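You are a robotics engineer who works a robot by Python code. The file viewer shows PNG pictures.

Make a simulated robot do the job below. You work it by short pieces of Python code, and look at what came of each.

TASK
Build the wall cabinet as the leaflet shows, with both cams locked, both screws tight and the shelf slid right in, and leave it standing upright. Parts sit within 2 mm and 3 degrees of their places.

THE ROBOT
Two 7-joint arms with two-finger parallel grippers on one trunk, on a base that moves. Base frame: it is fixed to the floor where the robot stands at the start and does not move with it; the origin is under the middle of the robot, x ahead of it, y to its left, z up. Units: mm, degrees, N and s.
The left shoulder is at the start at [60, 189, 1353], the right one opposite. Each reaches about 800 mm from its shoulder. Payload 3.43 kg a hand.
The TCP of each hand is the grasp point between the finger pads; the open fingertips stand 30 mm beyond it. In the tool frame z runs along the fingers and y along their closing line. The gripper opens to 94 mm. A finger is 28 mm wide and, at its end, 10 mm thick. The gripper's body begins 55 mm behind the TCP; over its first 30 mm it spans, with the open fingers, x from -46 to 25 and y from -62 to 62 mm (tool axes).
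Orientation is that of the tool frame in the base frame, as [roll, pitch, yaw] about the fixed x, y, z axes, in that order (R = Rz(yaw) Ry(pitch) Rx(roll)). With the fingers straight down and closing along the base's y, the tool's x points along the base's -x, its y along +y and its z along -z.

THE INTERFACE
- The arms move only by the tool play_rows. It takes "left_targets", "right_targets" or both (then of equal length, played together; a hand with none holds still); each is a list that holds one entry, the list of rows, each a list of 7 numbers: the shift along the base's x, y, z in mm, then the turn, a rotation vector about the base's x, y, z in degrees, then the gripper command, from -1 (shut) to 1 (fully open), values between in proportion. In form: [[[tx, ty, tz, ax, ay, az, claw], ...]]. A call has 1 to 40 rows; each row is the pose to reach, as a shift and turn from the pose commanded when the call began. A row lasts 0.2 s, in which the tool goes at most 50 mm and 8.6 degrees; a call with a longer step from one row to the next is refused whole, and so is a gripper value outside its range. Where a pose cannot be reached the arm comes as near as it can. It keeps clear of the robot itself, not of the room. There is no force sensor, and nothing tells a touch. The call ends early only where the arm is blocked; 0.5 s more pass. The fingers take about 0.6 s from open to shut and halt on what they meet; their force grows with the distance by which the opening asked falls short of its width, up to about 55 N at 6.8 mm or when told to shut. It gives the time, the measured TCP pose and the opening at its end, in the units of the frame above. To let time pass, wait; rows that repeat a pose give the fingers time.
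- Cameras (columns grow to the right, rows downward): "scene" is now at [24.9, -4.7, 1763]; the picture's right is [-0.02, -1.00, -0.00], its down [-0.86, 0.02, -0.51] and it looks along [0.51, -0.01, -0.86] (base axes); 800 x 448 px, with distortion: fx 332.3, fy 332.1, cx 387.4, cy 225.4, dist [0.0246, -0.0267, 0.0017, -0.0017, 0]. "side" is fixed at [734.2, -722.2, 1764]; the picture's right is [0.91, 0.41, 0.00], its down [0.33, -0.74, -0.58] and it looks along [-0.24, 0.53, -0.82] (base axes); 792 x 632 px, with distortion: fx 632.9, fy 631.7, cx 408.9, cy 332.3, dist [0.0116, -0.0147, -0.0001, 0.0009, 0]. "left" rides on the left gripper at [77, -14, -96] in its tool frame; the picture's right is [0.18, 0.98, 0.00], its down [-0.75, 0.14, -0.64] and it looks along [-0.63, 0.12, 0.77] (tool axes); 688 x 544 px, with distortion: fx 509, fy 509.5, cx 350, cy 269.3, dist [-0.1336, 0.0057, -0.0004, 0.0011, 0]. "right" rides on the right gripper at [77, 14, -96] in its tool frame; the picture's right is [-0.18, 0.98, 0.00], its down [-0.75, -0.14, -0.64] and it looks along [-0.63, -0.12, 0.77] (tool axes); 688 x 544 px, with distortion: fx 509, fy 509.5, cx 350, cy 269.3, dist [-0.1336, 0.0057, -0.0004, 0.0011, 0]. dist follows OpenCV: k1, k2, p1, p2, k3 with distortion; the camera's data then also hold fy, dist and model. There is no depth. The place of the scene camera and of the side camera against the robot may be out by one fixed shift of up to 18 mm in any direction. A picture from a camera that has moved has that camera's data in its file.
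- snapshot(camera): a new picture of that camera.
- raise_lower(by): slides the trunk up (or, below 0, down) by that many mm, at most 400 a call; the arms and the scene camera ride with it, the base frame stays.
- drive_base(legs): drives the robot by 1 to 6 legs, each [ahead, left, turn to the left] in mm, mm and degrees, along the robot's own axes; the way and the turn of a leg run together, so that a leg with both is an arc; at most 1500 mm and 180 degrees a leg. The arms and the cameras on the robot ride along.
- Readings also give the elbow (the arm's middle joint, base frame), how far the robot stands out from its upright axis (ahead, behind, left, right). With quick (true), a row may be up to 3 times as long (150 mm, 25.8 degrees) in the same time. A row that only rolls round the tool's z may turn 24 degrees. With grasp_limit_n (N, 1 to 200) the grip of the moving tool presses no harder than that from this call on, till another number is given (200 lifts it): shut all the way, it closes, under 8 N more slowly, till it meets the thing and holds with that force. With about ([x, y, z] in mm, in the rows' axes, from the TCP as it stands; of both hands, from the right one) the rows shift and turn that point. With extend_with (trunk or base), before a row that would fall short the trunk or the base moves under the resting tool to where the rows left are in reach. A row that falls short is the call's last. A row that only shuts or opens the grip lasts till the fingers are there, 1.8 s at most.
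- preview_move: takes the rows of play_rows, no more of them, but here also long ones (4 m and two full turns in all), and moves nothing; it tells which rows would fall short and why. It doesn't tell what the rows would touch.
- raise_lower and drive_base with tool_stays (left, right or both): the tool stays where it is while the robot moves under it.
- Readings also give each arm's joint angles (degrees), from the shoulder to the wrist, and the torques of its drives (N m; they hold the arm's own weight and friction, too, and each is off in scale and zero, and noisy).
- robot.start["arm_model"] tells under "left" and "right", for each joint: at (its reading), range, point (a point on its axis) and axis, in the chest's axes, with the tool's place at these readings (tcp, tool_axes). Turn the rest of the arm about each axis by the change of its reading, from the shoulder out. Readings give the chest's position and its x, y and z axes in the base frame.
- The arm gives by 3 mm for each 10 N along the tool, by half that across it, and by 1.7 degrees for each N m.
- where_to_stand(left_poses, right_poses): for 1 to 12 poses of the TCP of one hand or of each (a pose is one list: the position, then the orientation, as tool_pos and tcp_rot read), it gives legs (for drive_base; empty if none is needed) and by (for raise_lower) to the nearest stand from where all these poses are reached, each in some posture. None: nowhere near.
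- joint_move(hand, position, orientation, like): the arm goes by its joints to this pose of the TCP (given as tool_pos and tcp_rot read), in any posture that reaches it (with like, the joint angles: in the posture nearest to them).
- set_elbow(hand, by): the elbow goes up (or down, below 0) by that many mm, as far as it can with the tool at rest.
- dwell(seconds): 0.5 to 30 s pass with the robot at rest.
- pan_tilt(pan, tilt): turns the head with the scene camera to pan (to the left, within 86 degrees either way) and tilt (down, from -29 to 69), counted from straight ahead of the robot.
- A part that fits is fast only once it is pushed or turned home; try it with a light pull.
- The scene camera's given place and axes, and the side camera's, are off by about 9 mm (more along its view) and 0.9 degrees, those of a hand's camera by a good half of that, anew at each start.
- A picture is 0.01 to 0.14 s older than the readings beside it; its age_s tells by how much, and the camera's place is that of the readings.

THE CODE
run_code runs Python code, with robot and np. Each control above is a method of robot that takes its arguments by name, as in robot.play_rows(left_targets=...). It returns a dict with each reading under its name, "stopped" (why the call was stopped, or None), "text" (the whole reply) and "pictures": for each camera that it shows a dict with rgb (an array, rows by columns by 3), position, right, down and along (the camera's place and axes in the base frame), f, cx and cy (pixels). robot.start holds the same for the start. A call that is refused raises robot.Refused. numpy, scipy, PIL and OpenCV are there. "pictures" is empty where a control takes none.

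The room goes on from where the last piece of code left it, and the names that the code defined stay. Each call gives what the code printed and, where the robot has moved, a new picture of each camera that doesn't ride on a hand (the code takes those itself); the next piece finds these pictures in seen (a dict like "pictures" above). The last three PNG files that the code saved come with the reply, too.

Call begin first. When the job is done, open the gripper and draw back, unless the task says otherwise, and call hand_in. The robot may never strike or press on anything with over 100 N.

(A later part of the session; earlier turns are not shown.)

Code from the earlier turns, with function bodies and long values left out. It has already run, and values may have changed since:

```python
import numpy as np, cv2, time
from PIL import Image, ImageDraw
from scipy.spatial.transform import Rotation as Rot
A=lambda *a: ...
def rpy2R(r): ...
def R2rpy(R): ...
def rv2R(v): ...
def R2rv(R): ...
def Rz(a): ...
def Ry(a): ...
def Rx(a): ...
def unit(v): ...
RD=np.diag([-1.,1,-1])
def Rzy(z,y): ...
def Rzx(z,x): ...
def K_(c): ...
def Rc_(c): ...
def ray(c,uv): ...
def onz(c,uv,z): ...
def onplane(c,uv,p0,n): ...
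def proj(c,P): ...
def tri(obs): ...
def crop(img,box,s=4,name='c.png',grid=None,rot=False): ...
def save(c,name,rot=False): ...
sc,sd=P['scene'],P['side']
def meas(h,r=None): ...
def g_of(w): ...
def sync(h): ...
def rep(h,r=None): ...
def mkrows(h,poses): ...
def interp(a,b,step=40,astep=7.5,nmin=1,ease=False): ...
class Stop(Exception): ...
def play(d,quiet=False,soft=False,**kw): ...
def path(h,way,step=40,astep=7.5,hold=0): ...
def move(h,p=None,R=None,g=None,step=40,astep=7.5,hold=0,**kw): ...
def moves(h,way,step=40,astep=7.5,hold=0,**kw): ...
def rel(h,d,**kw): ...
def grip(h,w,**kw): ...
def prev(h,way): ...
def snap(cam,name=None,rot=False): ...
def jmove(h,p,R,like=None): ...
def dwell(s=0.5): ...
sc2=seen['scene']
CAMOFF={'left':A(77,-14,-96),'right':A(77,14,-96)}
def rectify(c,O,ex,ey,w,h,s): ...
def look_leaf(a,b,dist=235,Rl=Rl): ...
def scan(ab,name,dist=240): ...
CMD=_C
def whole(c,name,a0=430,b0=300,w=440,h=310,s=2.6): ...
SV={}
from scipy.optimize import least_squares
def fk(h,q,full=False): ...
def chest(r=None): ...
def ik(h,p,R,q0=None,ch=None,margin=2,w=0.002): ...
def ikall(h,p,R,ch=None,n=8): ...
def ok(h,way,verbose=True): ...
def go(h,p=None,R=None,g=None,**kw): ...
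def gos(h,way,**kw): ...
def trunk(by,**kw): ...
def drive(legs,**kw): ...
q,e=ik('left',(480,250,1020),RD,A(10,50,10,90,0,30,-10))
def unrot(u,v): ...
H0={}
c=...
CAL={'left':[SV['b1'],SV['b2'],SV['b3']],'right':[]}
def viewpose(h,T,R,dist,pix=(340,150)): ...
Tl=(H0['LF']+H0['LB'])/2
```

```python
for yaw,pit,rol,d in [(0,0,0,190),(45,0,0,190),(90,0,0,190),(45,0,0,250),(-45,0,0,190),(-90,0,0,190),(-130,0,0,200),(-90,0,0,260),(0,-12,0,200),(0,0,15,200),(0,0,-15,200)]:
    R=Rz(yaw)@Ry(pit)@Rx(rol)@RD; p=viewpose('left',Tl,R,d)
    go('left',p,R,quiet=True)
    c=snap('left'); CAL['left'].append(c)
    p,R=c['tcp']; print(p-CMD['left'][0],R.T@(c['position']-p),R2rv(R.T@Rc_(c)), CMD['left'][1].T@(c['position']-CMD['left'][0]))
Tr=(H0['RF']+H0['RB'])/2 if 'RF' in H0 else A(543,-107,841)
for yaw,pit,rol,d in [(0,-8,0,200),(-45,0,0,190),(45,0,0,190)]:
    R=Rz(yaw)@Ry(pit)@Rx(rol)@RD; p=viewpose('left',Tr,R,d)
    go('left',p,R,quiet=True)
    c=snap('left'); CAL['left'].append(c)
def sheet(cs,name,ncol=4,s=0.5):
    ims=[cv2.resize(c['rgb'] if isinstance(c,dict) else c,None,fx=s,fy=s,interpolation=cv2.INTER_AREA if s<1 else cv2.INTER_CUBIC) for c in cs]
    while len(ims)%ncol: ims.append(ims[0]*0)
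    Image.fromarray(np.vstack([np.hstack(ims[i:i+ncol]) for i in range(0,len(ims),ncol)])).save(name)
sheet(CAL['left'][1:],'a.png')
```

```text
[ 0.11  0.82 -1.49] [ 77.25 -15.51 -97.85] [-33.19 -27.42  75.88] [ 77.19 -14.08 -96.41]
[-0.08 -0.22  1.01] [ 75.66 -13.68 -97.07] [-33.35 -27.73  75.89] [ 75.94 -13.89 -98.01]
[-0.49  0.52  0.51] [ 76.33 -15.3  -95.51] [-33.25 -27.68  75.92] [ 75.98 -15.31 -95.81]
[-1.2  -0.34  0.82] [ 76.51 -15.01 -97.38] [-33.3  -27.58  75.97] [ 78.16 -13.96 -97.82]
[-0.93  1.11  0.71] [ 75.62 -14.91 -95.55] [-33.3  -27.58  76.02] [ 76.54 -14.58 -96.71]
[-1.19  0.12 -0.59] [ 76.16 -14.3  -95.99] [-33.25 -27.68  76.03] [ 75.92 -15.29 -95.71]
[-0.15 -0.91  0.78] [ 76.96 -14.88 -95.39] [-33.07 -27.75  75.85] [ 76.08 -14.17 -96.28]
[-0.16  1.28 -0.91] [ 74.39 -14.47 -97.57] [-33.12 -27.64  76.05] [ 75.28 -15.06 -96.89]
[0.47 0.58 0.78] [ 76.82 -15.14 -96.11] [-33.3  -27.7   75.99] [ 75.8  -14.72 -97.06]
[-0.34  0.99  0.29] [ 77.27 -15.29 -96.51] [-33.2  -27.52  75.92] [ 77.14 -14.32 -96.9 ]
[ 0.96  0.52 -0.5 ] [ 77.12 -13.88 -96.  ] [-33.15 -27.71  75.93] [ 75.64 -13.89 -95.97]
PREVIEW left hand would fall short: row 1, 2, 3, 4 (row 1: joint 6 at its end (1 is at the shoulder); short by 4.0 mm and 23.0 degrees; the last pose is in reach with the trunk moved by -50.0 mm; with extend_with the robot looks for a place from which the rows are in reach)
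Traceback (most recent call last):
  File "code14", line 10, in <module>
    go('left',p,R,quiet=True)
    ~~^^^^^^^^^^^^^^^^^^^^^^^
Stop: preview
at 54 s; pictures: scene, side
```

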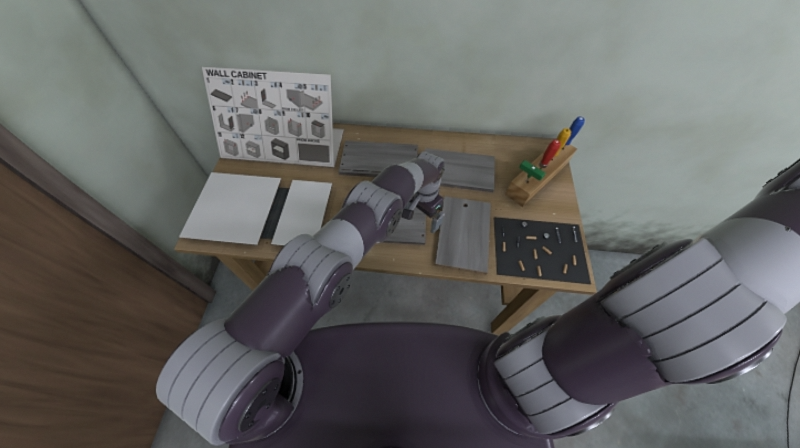

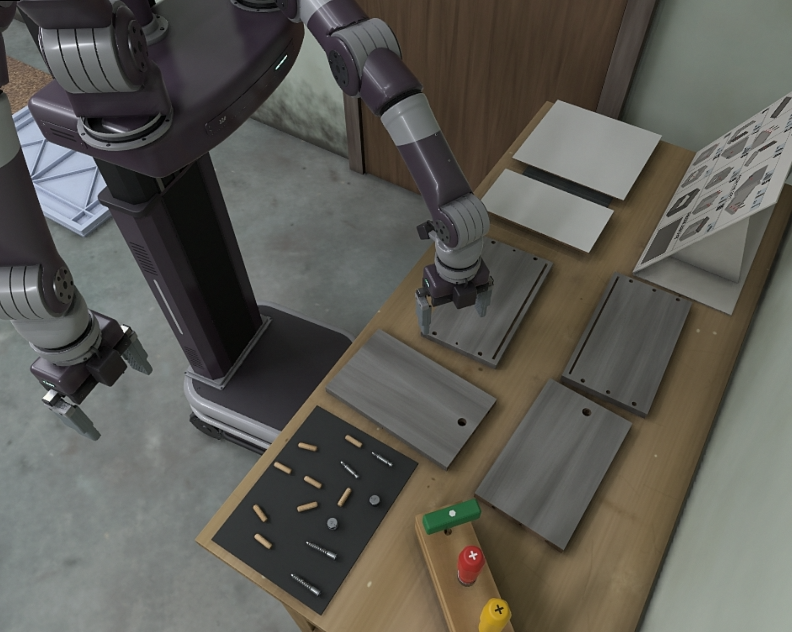

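```python
lib4=r'''
def sheet(cs,name,ncol=4,s=0.5):
    ims=[cv2.resize(c['rgb'] if isinstance(c,dict) else c,None,fx=s,fy=s,interpolation=cv2.INTER_AREA if s<1 else cv2.INTER_CUBIC) for c in cs]
    while len(ims)%ncol: ims.append(ims[0]*0)
    Image.fromarray(np.vstack([np.hstack(ims[i:i+ncol]) for i in range(0,len(ims),ncol)])).save(name)
def rectify(c,O,ex,ey,w,h,s):
    X,Y=np.meshgrid(np.arange(int(w*s))/s,np.arange(int(h*s))/s)
    Pw=A(O)+X[...,None]*A(ex)+Y[...,None]*A(ey)
    uv=proj(c,Pw.reshape(-1,3)).reshape(*X.shape,2).astype(np.float32)
    return cv2.remap(c['rgb'],uv[...,0],uv[...,1],cv2.INTER_CUBIC)
from scipy import ndimage as ndi
def holefit(c,P,r,search=6,ex=(1,0,0),ey=(0,1,0),s=8,chan=2,sign=1,ret=False):
    # circle of radius ~r, dark inside (blue channel), on plane through P
    ex=A(ex); ey=A(ey); W=search+r+3; O=A(P)-W*ex-W*ey
    im=rectify(c,O,ex,ey,2*W,2*W,s); g=sign*ndi.gaussian_filter(im[...,chan].astype(float),1.0)
    n=int((r+1.5)*s); Y,X=np.mgrid[-n:n+1,-n:n+1]/s; rr=np.hypot(X,Y)
    ker=((rr>r+.2)&(rr<r+1.4))/((rr>r+.2)&(rr<r+1.4)).sum()-(rr<r-.2)/(rr<r-.2).sum()
    sc=cv2.filter2D(g,-1,ker); m=int((r+3)*s); sub=sc[m:-m,m:-m]
    iy,ix=np.unravel_index(sub.argmax(),sub.shape); cx,cy=ix+m,iy+m; rad=r*s
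    th=np.linspace(0,2*np.pi,48,endpoint=False)
    for it in range(2):
        rs=np.arange(rad-1.3*s,rad+1.3*s,.25)
        pr=ndi.map_coordinates(g,[cy+np.outer(np.sin(th),rs),cx+np.outer(np.cos(th),rs)],order=1)
        d=ndi.gaussian_filter1d(pr,3,axis=1,order=1); k=d.argmax(1); re=rs[k]
        px=cx+re*np.cos(th); py=cy+re*np.sin(th)
        f=least_squares(lambda v:np.hypot(px-v[0],py-v[1])-v[2],[cx,cy,rad],loss='soft_l1',f_scale=.5)
        cx,cy,rad=f.x
    Q=O+ex*cx/s+ey*cy/s
    out=dict(P=Q,uv=proj(c,Q),r=rad/s,rms=float(np.sqrt(np.mean(f.fun**2))/s),score=float(sub.max()))
    if ret:
        im=im.copy(); cv2.circle(im,(int(cx*16),int(cy*16)),int(rad*16),(255,0,0),1,cv2.LINE_AA,4); out['im']=im
    return out
'''
open('lib4.py','w').write(lib4); exec(lib4)
H0['RF']=A(498.35,-106.94,841)
RAD={'LF':4,'LM':2.5,'LB':4,'RB':4,'RM':2.5,'RF':4}
# commanded poses
cm=[(A(520,30,1020),RD),(A(500,70,930),RD),(A(500,-70,930),RD)]
for yaw,pit,rol,d in [(0,0,0,190),(45,0,0,190),(90,0,0,190),(45,0,0,250),(-45,0,0,190),(-90,0,0,190),(-130,0,0,200),(-90,0,0,260),(0,-12,0,200),(0,0,15,200),(0,0,-15,200)]:
    R=Rz(yaw)@Ry(pit)@Rx(rol)@RD; cm.append((viewpose('left',Tl,R,d),R))
for yaw,pit,rol,d in [(0,-8,0,200),(-45,0,0,190)]:
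    R=Rz(yaw)@Ry(pit)@Rx(rol)@RD; cm.append((viewpose('left',Tr,R,d),R))
print(len(cm),len(CAL['left']))
OBS=[]
for i,c in enumerate(CAL['left']):
    c['cmd']=cm[i]
    for k,P in H0.items():
        uv=proj(c,P)
        if not(15<uv[0]<673 and 15<uv[1]<360): continue
        f=holefit(c,P,RAD[k],search=8)
        good=f['rms']<0.25 and f['score']>40 and abs(f['r']-RAD[k])<0.5
        print(i,k,f['P'],round(f['r'],2),round(f['rms'],2),round(f['score']),good)
        if good: OBS.append((i,k,f['uv']))
sheet(CAL['left'],'a.png')
```

```text
16 16
0 LF [519.68 145.2  841.  ] 4.21 0.09 81 True
0 LM [563.49 141.13 841.  ] 2.43 0.1 81 True
0 LB [607.21 137.01 841.  ] 4.05 0.3 76 False
0 RB [ 585.7  -110.17  841.  ] 4.1 0.12 107 True
0 RM [ 542.1  -106.82  841.  ] 2.43 0.08 116 True
1 LF [520.21 141.43 841.  ] 3.72 0.43 70 False
1 LM [563.31 137.96 841.  ] 2.36 0.1 78 True
1 LB [606.38 133.85 841.  ] 3.92 0.28 73 False
2 LB [609.36 131.51 841.  ] 3.64 0.66 7 False
2 RB [ 584.58 -114.34  841.  ] 4.01 0.15 104 True
2 RM [ 541.6  -110.81  841.  ] 2.39 0.04 117 True
2 RF [ 498.43 -107.05  841.  ] 4.08 0.2 116 True
3 LF [520.61 144.63 841.  ] 4.09 0.07 94 True
3 LM [563.99 140.84 841.  ] 2.38 0.07 92 True
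3 LB [607.32 136.8  841.  ] 3.99 0.33 78 False
4 LF [526.69 139.82 841.  ] 4.13 0.07 91 True
4 LM [570.42 135.88 841.  ] 2.41 0.04 89 True
4 LB [614.11 131.78 841.  ] 4.0 0.3 83 False
5 LF [521.02 148.55 841.  ] 4.11 0.62 15 False
5 LM [570.53 142.98 841.  ] 2.66 0.55 18 False
5 LB [613.48 140.6  841.  ] 4.07 0.65 19 False
6 LF [524.7  137.91 841.  ] 4.19 0.07 88 True
6 LM [568.49 133.9  841.  ] 2.44 0.07 87 True
6 LB [612.31 129.66 841.  ] 4.04 0.32 81 False
7 LF [524.51 152.69 841.  ] 4.06 0.13 96 True
7 LM [567.82 148.91 841.  ] 2.38 0.08 90 True
7 LB [611.17 144.85 841.  ] 3.99 0.36 89 False
8 LF [517.44 143.96 841.  ] 4.11 0.68 3 False
8 LM [568.68 136.33 841.  ] 2.08 0.49 1 False
8 LB [614.19 134.27 841.  ] 4.4 0.59 1 False
9 LF [510.68 151.96 841.  ] 3.49 0.64 8 False
9 LM [557.99 145.93 841.  ] 2.14 0.67 1 False
9 LB [601.7  134.33 841.  ] 4.05 0.56 3 False
10 LF [516.14 142.21 841.  ] 3.79 0.47 3 False
10 LM [570.4  146.08 841.  ] 2.25 0.59 2 False
10 LB [616.26 145.93 841.  ] 3.77 0.79 2 False
11 LF [520.73 144.49 841.  ] 4.11 0.08 88 True
11 LM [563.56 140.7  841.  ] 2.34 0.06 84 True
11 LB [606.34 136.65 841.  ] 3.86 0.29 81 False
12 LF [520.1  143.01 841.  ] 4.08 0.06 90 True
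12 LM [563.23 139.16 841.  ] 2.39 0.06 80 True
12 LB [606.24 135.07 841.  ] 3.92 0.3 78 False
13 LF [521.28 147.25 841.  ] 4.09 0.1 101 True
13 LM [564.57 143.46 841.  ] 2.39 0.05 100 True
13 LB [607.78 139.31 841.  ] 3.96 0.33 89 False
14 RB [ 584.59 -115.88  841.  ] 3.98 0.18 84 True
14 RM [ 541.98 -112.33  841.  ] 2.38 0.05 108 True
14 RF [ 499.15 -108.48  841.  ] 4.0 0.19 106 True
15 RB [ 588.95 -107.09  841.  ] 4.08 0.14 108 True
15 RM [ 545.76 -103.65  841.  ] 2.41 0.05 119 True
15 RF [502.56 -99.94 841.  ] 4.0 0.17 124 True
at 54 s; pictures: a.png
```

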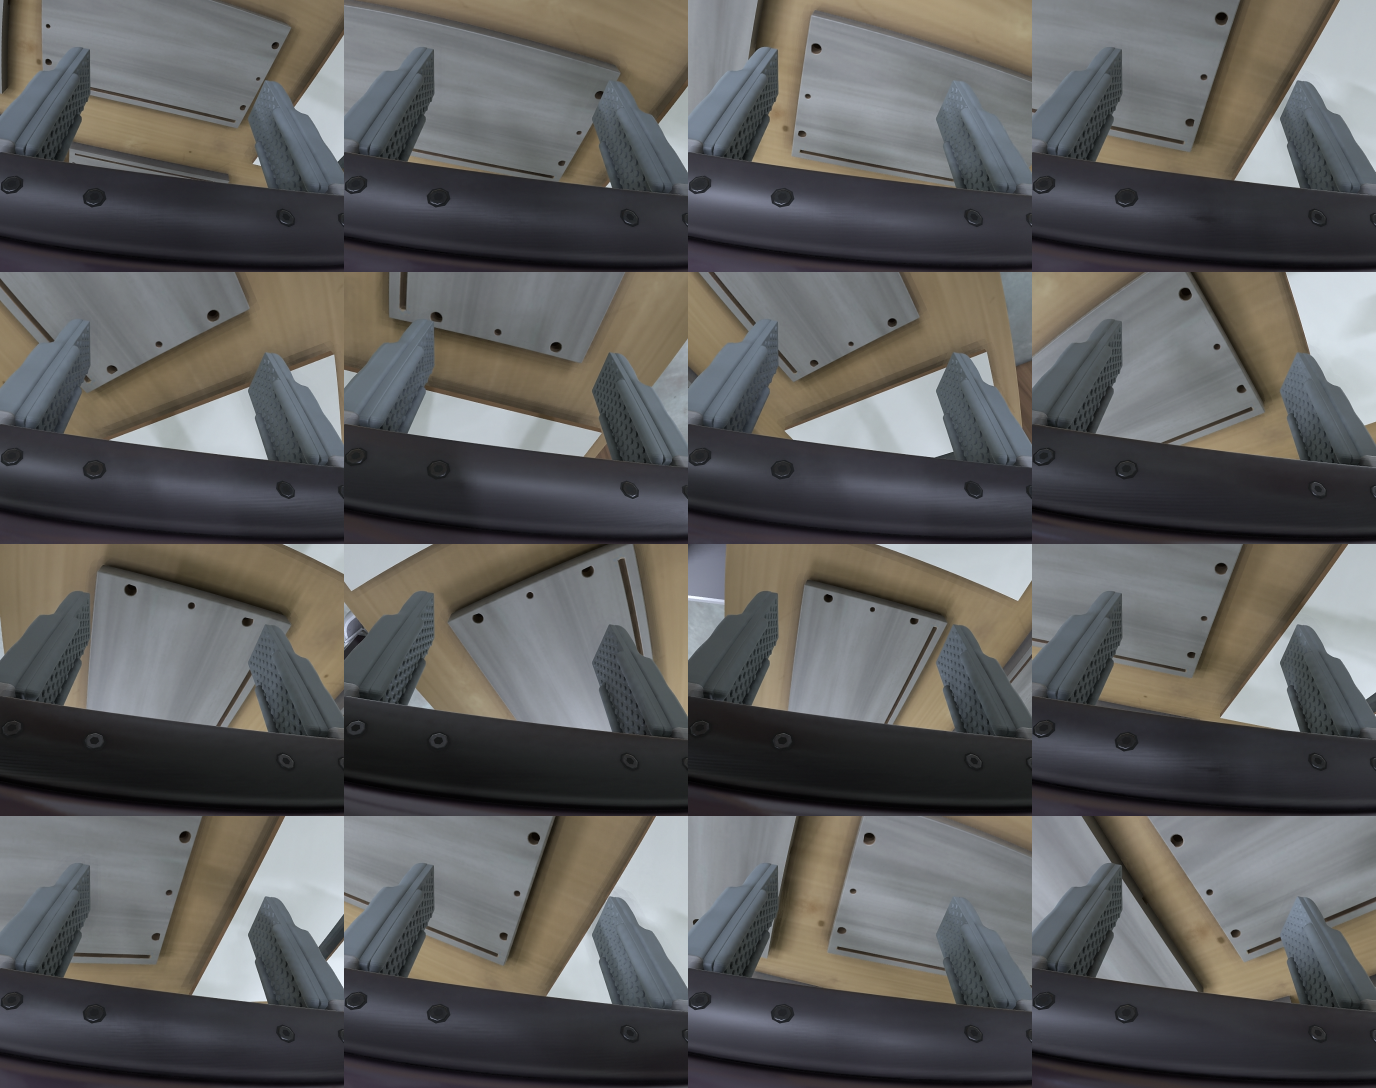

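```python
lib5=r'''
MOUNT={}
def camat(c,p,R,h,m=None):
    t,Rm=m if m is not None else MOUNT[h]
    d=dict(c); Rc=R@Rm; d['position']=p+R@t; d['right'],d['down'],d['along']=Rc.T; return d
'''
exec(lib5)
NOM={}
def nominal(cs):
    t=np.mean([c['tcp'][1].T@(c['position']-c['tcp'][0]) for c in cs],0)
    Rm=Rot.from_matrix([c['tcp'][1].T@Rc_(c) for c in cs]).mean().as_matrix(); return t,Rm
NOM['left']=nominal(CAL['left']); print(NOM['left'])
def tcp_from_cam(c,h):
    t,Rm=NOM[h]; R=Rc_(c)@Rm.T; return c['position']-R@t,R
def posesrc(c,h,src):
    if src=='tcp': return c['tcp']
    if src=='cam': return tcp_from_cam(c,h)
    if src=='cmd': return c['cmd']
    ps=[posesrc(c,h,s) for s in src.split('+')]
    return np.mean([p for p,R in ps],0),Rot.from_matrix([R for p,R in ps]).mean().as_matrix()
def calib(h,OBS,H,src):
    keys=sorted(set(k for i,k,uv in OBS)); t0,R0=NOM[h]
    PS=[posesrc(c,h,src) for c in CAL[h]]
    def f(x):
        m=(t0+x[:3],rv2R(x[3:6])@R0); res=[]
        for i,k,uv in OBS:
            j=keys.index(k); P=x[6+3*j:9+3*j]; c=camat(CAL[h][i],*PS[i],h,m)
            res+=list((proj(c,P)-uv)*np.linalg.norm(P-c['position'])/509)
        return np.r_[res,x[:3]*0.03,x[3:6]*0.3]
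    s=least_squares(f,np.r_[np.zeros(6),np.concatenate([H[k] for k in keys])])
    x=s.x; print(src,'rms mm',np.sqrt(np.mean(s.fun[:-6]**2)).round(3),x[:6])
    return (t0+x[:3],rv2R(x[3:6])@R0),{k:x[6+3*j:9+3*j] for j,k in enumerate(keys)},s
m,H1,s=calib('left',OBS,H0,'tcp+cam'); MOUNT['left']=m; print(H1)
H1['LB']=2*H1['LM']-H1['LF']
OBS=[]
for i,c0 in enumerate(CAL['left']):
    c=camat(c0,*posesrc(c0,'left','tcp+cam'),'left')
    for k,P in H1.items():
        uv=proj(c,P)
        if not(15<uv[0]<673 and 15<uv[1]<360): continue
        f=holefit(c,P,RAD[k],search=4)
        good=f['rms']<0.38 and f['score']>40 and abs(f['r']-RAD[k])<0.25
        if good: OBS.append((i,k,f['uv']))
print(len(OBS))
for src in ['tcp','cam','cmd','tcp+cam','tcp+cam+cmd']:
    m,H2,s=calib('left',OBS,H1,src)
    print('  ',H2['LF'],H2['LM'],H2['LB'],H2['RM'])
```

```text
(array([ 76.51, -14.79, -96.47]), array([[ 0.18, -0.75, -0.63],
       [ 0.98,  0.14,  0.12],
       [ 0.  , -0.64,  0.77]]))
tcp+cam rms mm 0.42 [-4.21  2.43  1.84  0.35 -1.26 -0.18]
{'LF': array([531.11, 147.12, 835.4 ]), 'LM': array([576.09, 143.33, 835.65]), 'RB': array([ 601.36, -113.87,  833.97]), 'RF': array([ 510.37, -106.34,  833.57]), 'RM': array([ 556.04, -110.28,  833.47])}
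34
tcp rms mm 0.409 [-4.79  1.04  1.92  0.03 -1.14 -0.24]
   [531.6  146.79 834.3 ] [576.03 142.9  836.01] [620.92 138.95 836.45] [ 556.07 -110.45  833.35]
cam rms mm 0.703 [-4.25  3.41  3.21  0.63 -1.21 -0.09]
   [530.73 147.3  833.8 ] [575.79 143.08 834.51] [620.81 139.18 834.76] [ 555.78 -110.39  832.25]
cmd rms mm 0.469 [-5.7   3.62  1.18  0.64 -0.77  0.21]
   [531.98 146.15 834.31] [576.42 142.24 835.56] [621.34 137.99 835.97] [ 555.22 -110.34  836.63]
tcp+cam rms mm 0.46 [-4.52  2.24  2.56  0.33 -1.18 -0.16]
   [531.17 147.04 834.05] [575.91 142.99 835.25] [620.87 139.07 835.59] [ 555.91 -110.42  832.81]
tcp+cam+cmd rms mm 0.38 [-4.91  2.7   2.13  0.43 -1.04 -0.04]
   [531.44 146.75 834.11] [576.08 142.74 835.32] [621.03 138.71 835.69] [ 555.67 -110.4   834.06]
at 54 s; pictures: none, as the robot has not moved
```

```python
open('lib5.py','w').write(lib5)
MOUNT['left']=m; HB=H2; print(HB)
print('feet',onz(sc,(492,331),0),onz(sc,(283,305),0),'base corner',onz(sd,(352,335),200),onz(sd,(190,385),200))
print('table',onz(sc2,(588,297),819),onz(sc2,(182,250),819),onz(sc2,(563,148),819), onz(sd,(197,541),819),onz(sd,(548,100),819))
gos('left',[((500,-60,1000),RD),((380,300,1050),RD)])
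gos('right',[((400,-350,1060),RD),((520,-130,960),RD)])
Tr=HB['RM']
for yaw,pit,rol,d in [(0,0,0,190),(45,0,0,190),(90,0,0,190),(130,0,0,200),(90,0,0,250),(-45,0,0,190),(-90,0,0,190),(-45,0,0,260),(0,-12,0,200),(0,0,15,200),(0,0,-15,200),(0,0,0,280)]:
    R=Rz(yaw)@Ry(pit)@Rx(rol)@RD; p=viewpose('right',Tr,R,d)
    try: go('right',p,R,quiet=True)
    except Stop: continue
    c=snap('right'); c['cmd']=(p,R); CAL['right'].append(c)
sheet(CAL['right'],'a.png')
```

```text
{'LB': array([621.03, 138.71, 835.69]), 'LF': array([531.44, 146.75, 834.11]), 'LM': array([576.08, 142.74, 835.32]), 'RF': array([ 510.41, -106.36,  834.78]), 'RM': array([ 555.67, -110.4 ,  834.06])}
feet [ 414.32 -551.31    0.  ] [575.82 546.69   0.  ] base corner [127.45 209.26 200.  ] [-215.   -136.36  200.  ]
table [ 324.96 -593.59  819.  ] [504.22 630.6  819.  ] [ 905.87 -689.46  819.  ] [ 328.86 -586.37  819.  ] [484.32 671.36 819.  ]
left pos [ 378.5  300.4 1050.2] rpy [ 179.8   -0.3 -180. ] w 94.0 | dpos [-1.5  0.4  0.2] drot [ 0.2  0.3 -0. ] | J [ 19.  33.  26. 107.  -1.  14. -19.] t 57.6 
right pos [ 517.5 -129.   960.3] rpy [-180.    -0.1 -179.9] w 93.8 | dpos [-2.5  1.   0.3] drot [-0.   0.1  0.1] | J [-7. 58. 29. 63.  0. 30.  7.] t 61.4
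at 81 s; pictures: scene, side, a.png
```

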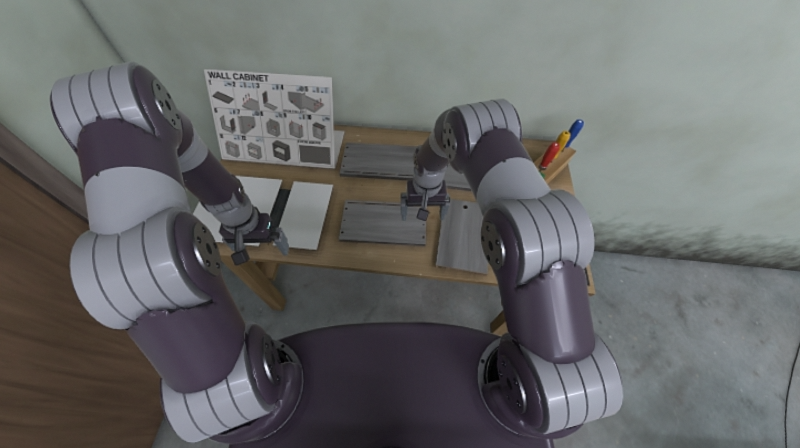

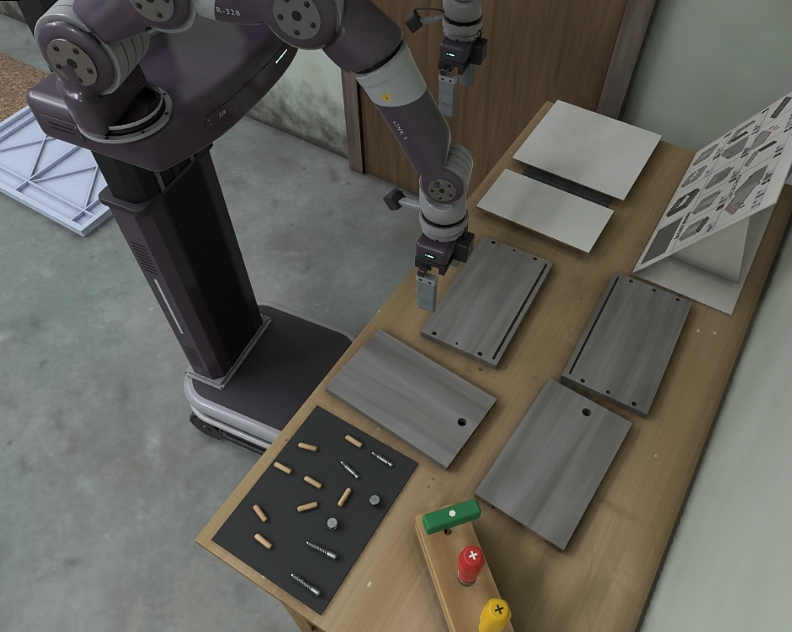

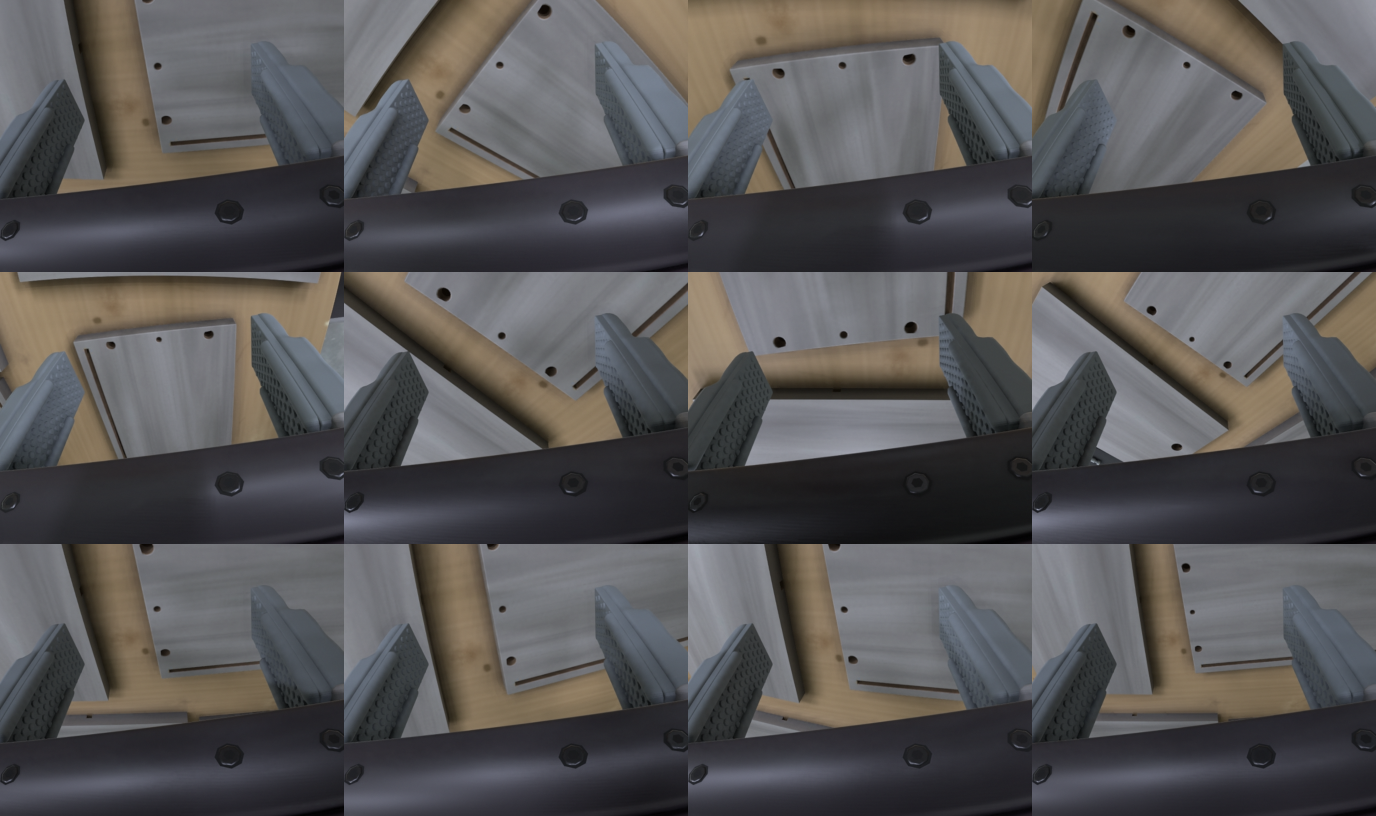

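```python
OBSL=OBS
NOM['right']=nominal(CAL['right']); MOUNT['right']=NOM['right']
HB['RB']=2*HB['RM']-HB['RF']
def detect(h,H,search):
    O=[]
    for i,c0 in enumerate(CAL[h]):
        c=camat(c0,*posesrc(c0,h,'tcp+cam+cmd'),h)
        for k,P in H.items():
            uv=proj(c,P)
            if not(15<uv[0]<673 and 15<uv[1]<360): continue
            f=holefit(c,P,RAD[k],search=search)
            if f['rms']<0.38 and f['score']>35 and abs(f['r']-RAD[k])<0.3: O.append((i,k,f['uv']))
    return O
HR={k:HB[k] for k in ('RF','RM','RB')}
OBSR=detect('right',HR,12); print(len(OBSR))
m,H3,s=calib('right',OBSR,HR,'tcp+cam+cmd'); MOUNT['right']=m
OBSR=detect('right',H3,4); print(len(OBSR))
for src in ['tcp','cam','cmd','tcp+cam','tcp+cam+cmd']:
    m,H3,s=calib('right',OBSR,HR,src); print('  ',H3)
MOUNT['right']=m
def look(h,name=None,rot=False,src='tcp+cam+cmd'):
    c0=snap(h); c0['cmd']=(CMD[h][0].copy(),CMD[h][1].copy())
    p,R=posesrc(c0,h,src); c=camat(c0,p,R,h); c['pose']=(p,R); c['raw']=c0; c['hand']=h
    if name: save(c,name,rot)
    return c
go('right',(450,-440,1000),RD)
c=look('right','a.png',True); SV['m1']=c
go('right',(480,-400,900),RD)
c=look('right','b.png',True); SV['m2']=c
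go('right',(470,-500,900),RD)
c=look('right','c.png',True); SV['m3']=c
```

```text
19
tcp+cam+cmd rms mm 0.33 [-12.83   5.6    4.31  -0.63  -0.15   0.62]
31
tcp rms mm 0.603 [-14.16   5.32   5.61  -0.63  -0.03   0.51]
   {'RB': array([ 599.9 , -113.96,  837.37]), 'RF': array([ 510.29, -105.65,  837.19]), 'RM': array([ 554.94, -109.99,  837.41])}
cam rms mm 0.648 [-13.49   6.73   8.32   0.57  -0.22  -0.89]
   {'RB': array([ 600.82, -113.46,  836.09]), 'RF': array([ 511.01, -108.  ,  835.68]), 'RM': array([ 555.9 , -110.73,  835.86])}
cmd rms mm 0.393 [-14.58   4.98  10.81  -0.24  -0.29  -0.24]
   {'RB': array([ 600.43, -112.85,  836.4 ]), 'RF': array([ 512.37, -106.34,  836.03]), 'RM': array([ 556.35, -109.67,  836.2 ])}
tcp+cam rms mm 0.415 [-13.82   6.03   6.98  -0.02  -0.12  -0.2 ]
   {'RB': array([ 600.37, -113.7 ,  836.71]), 'RF': array([ 510.64, -106.83,  836.4 ]), 'RM': array([ 555.42, -110.36,  836.62])}
tcp+cam+cmd rms mm 0.335 [-14.06   5.68   8.24  -0.1   -0.18  -0.22]
   {'RB': array([ 600.4 , -113.42,  836.59]), 'RF': array([ 511.21, -106.67,  836.27]), 'RM': array([ 555.73, -110.13,  836.47])}
right pos [ 448.4 -439.5  999.8] rpy [-180.    -0.1  179.7] w 93.8 | dpos [-1.6  0.5 -0.2] drot [ 0.   0.1 -0.3] | J [ 33.  54.  24.  71.  -0.  31. -33.] t 84.2 
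right pos [ 478.2 -399.5  899.8] rpy [-180.    -0.2  179.7] w 93.8 | dpos [-1.8  0.5 -0.2] drot [ 0.   0.2 -0.3] | J [ 27.  72.  22.  57.  -0.  29. -26.] t 85.3 
right pos [ 465.8 -499.8  900.8] rpy [179.9  -0.1 179.7] w 93.8 | dpos [-4.2  0.2  0.8] drot [ 0.1  0.1 -0.3] | J [ 38.  83.  13.  44.   0.  40. -37.] t 86.5
at 87 s; pictures: scene, side, a.png, b.png, c.png
```

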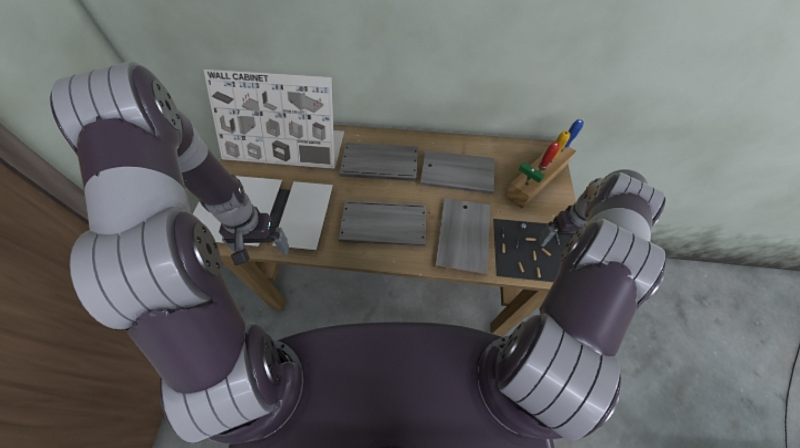

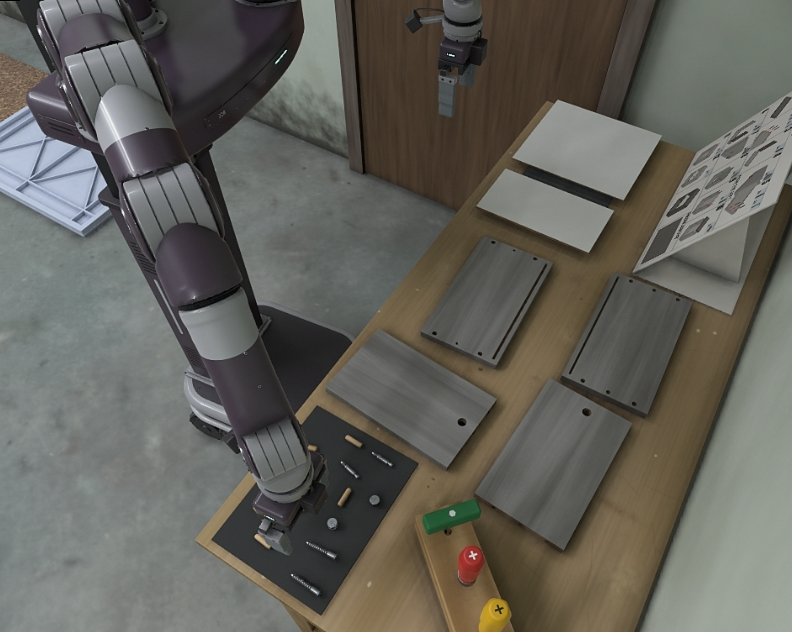

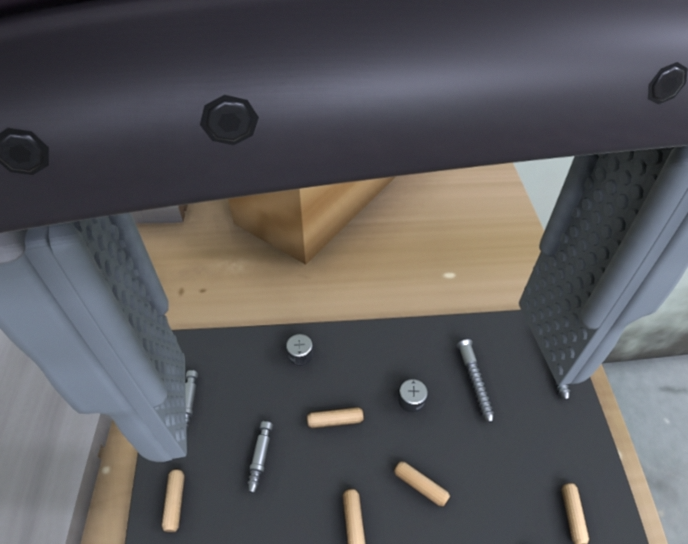

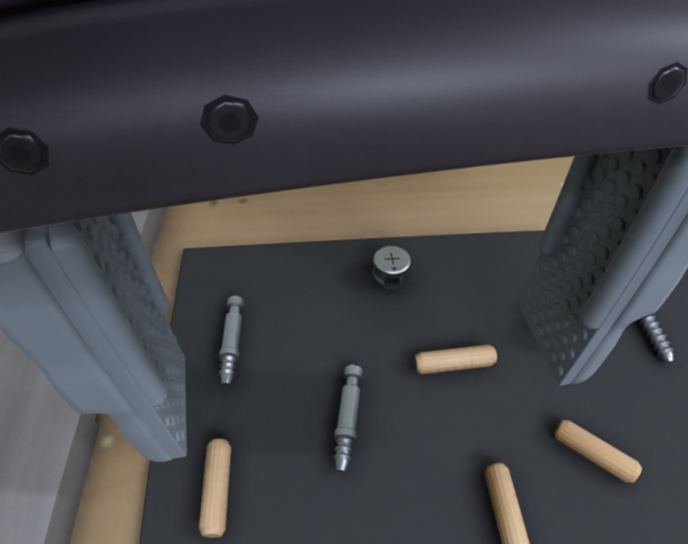

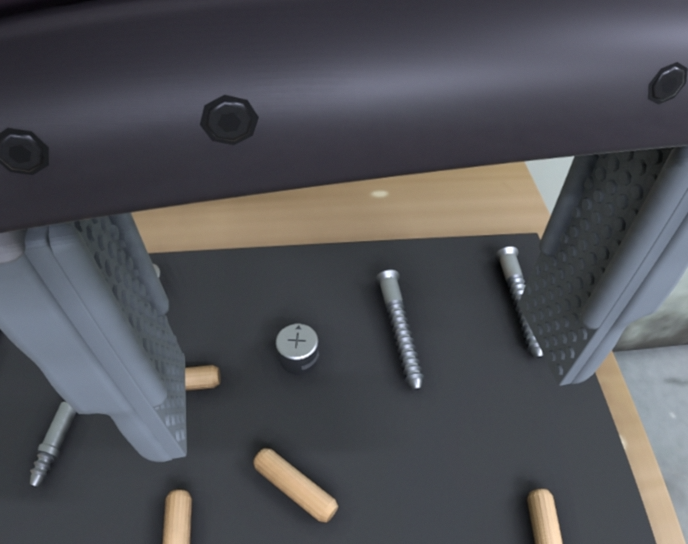

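```python
def toolcam(c,h): return camat(c,np.zeros(3),np.eye(3),h)
def draw(c,pts,name=None,box=None,s=2,col=(255,0,0),lines=None,rot=False,grid=None):
    box=box or (0,0,c['rgb'].shape[1],c['rgb'].shape[0])
    im=crop(c,box,s,None,grid); d=ImageDraw.Draw(im)
    T=lambda uv:((uv[0]-int(box[0])+.5)*s,(uv[1]-int(box[1])+.5)*s)
    for P in pts:
        x,y=T(proj(c,A(P))); d.line([x-4,y,x+4,y],fill=col); d.line([x,y-4,x,y+4],fill=col)
    for L in lines or []:
        L=A(L); pp=np.concatenate([np.linspace(L[i],L[i+1],8) for i in range(len(L)-1)])
        d.line([T(uv) for uv in proj(c,pp)],fill=(0,255,0))
    if rot: im=im.rotate(180)
    if name: im.save(name)
    return im
for h,c,nm in (('left',CAL['left'][3],'a.png'),('right',SV['m2'],'b.png')):
    tc=toolcam(c,h); print(h,MOUNT[h][0])
    draw(tc,[],nm,(0,40,688,380),2,lines=[[(14,sg*47,-20),(14,sg*47,30),(-14,sg*47,30),(-14,sg*47,-20)] for sg in(1,-1)],grid=50)
c=SV['m2']
im=rectify(c,(600,-320,824),(0,-1,0),(-1,0,0),170,170,7); Image.fromarray(im).save('c.png')
```

```text
left [ 71.61 -12.09 -94.35]
right [ 62.3   19.88 -87.77]
at 87 s; pictures: a.png, b.png, c.png
```

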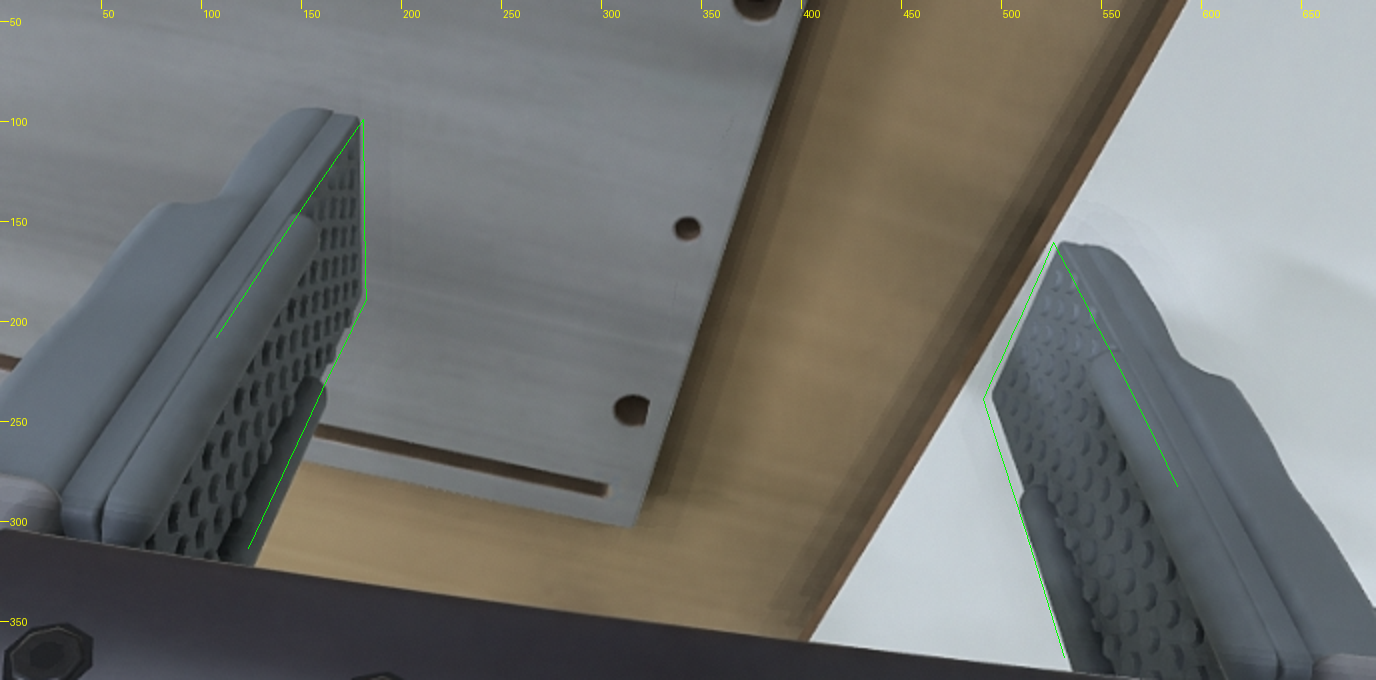

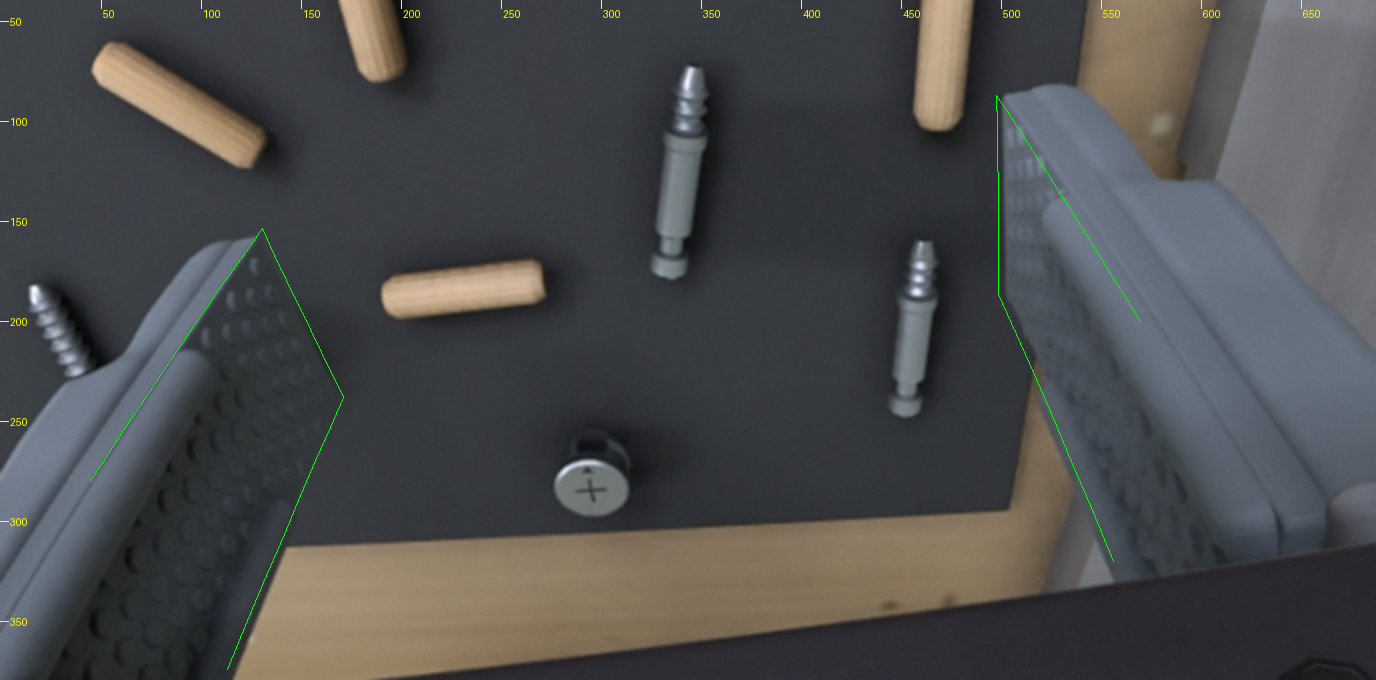

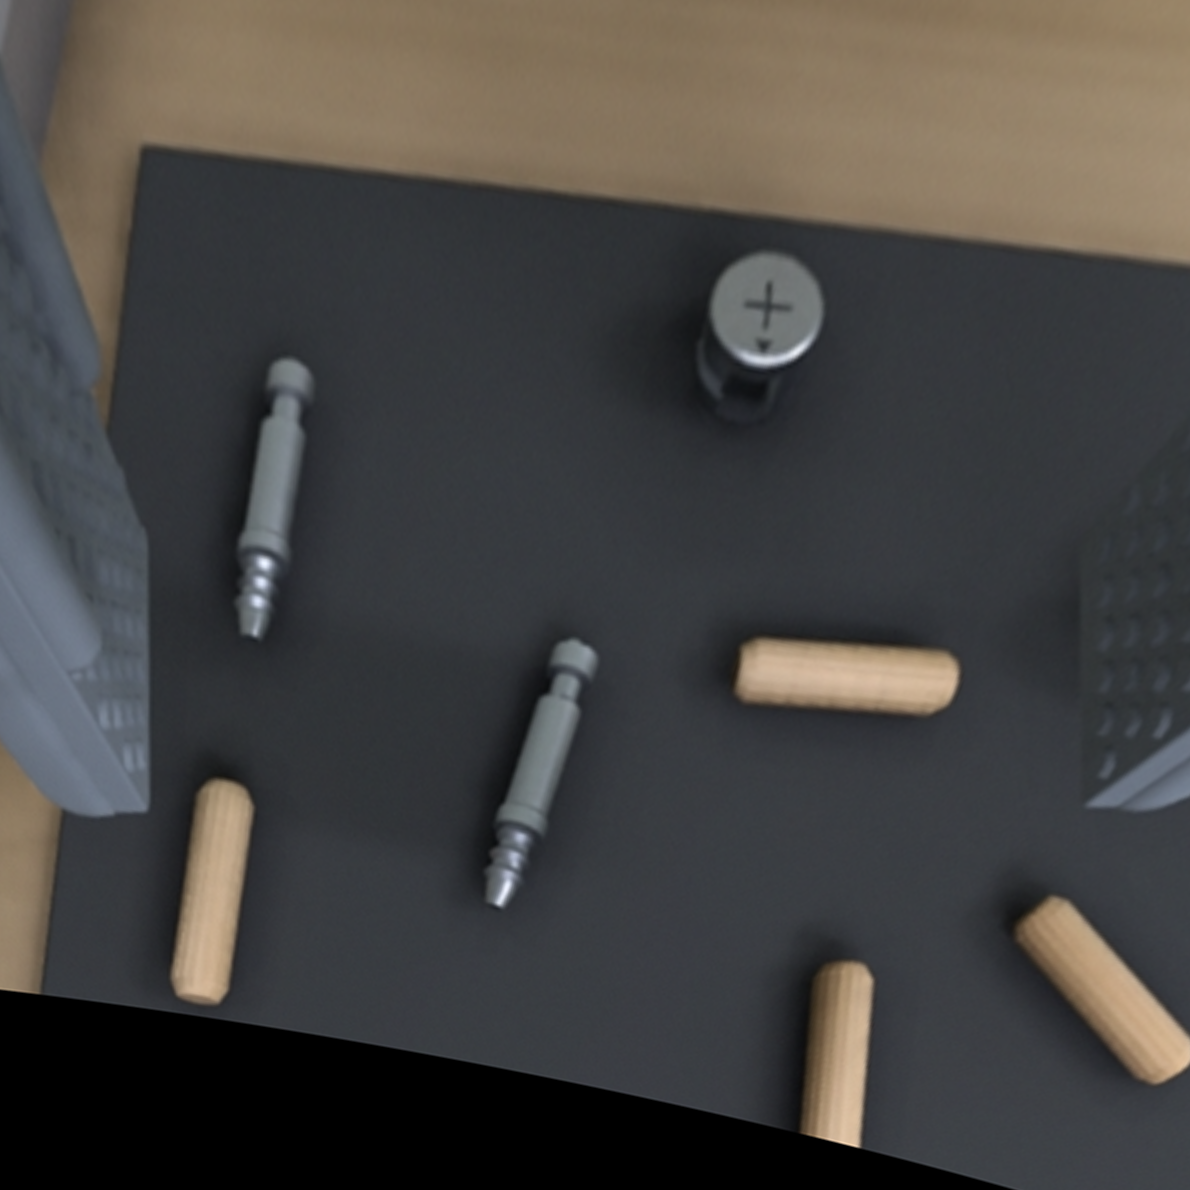

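```python
c=SV['m2']
print('bolt2',onz(c,(347,72),824),onz(c,(334,176),824),'screw',onz(SV['m3'],unrot(388,272),825),onz(SV['m3'],unrot(416,387),825))
go('right',(470,-430,930),RD)
go('right',(475,-400,900),Rz(90)@RD)
c=look('right'); SV['m4']=c; crop(c,(100,0,600,340),2.5,'a.png')
go('right',(485,-392,875),Rz(-140)@RD if False else Rz(135)@RD)
c=look('right'); SV['m5']=c; crop(c,(100,0,600,340),2.5,'b.png')
im=rectify(seen['side'],(1100,700,835),(0,-1,0),(-1,0,0),1450,850,1.0)
im=Image.fromarray(im); d=ImageDraw.Draw(im)
for x in range(300,1100,100): d.line([0,1100-x,15,1100-x],fill='yellow'); d.text((17,1100-x-5),str(x),fill='yellow')
for y in range(-700,701,100): d.line([700-y,0,700-y,15],fill='yellow'); d.text((700-y,17),str(y),fill='yellow')
im.save('c.png')
```

```text
bolt2 [ 470.45 -390.47  824.  ] [ 507.32 -402.32  824.  ] screw [ 537.25 -526.38  825.  ] [ 483.45 -523.11  825.  ]
right pos [ 468.5 -430.9  929.8] rpy [-179.9    0.   179.7] w 93.8 | dpos [-1.5 -0.9 -0.2] drot [-0.1  0.  -0.3] | J [ 31.  67.  22.  60.  -0.  30. -30.] t 87.5 
right pos [ 472.9 -400.   899. ] rpy [-179.9    0.2  -89.9] w 93.8 | dpos [-2.1  0.  -1. ] drot [ 0.2 -0.1  0.1] | J [  27.   71.   23.   58.    1.   28. -118.] t 90.4 
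right pos [ 483.7 -393.4  873.7] rpy [-179.9    0.4  -44.8] w 93.8 | dpos [-1.3 -1.4 -1.3] drot [0.35 0.21 0.2 ] | J [  26.   78.   21.   52.    0.   29. -161.] t 92.0
at 92 s; pictures: scene, side, a.png, b.png, c.png
```

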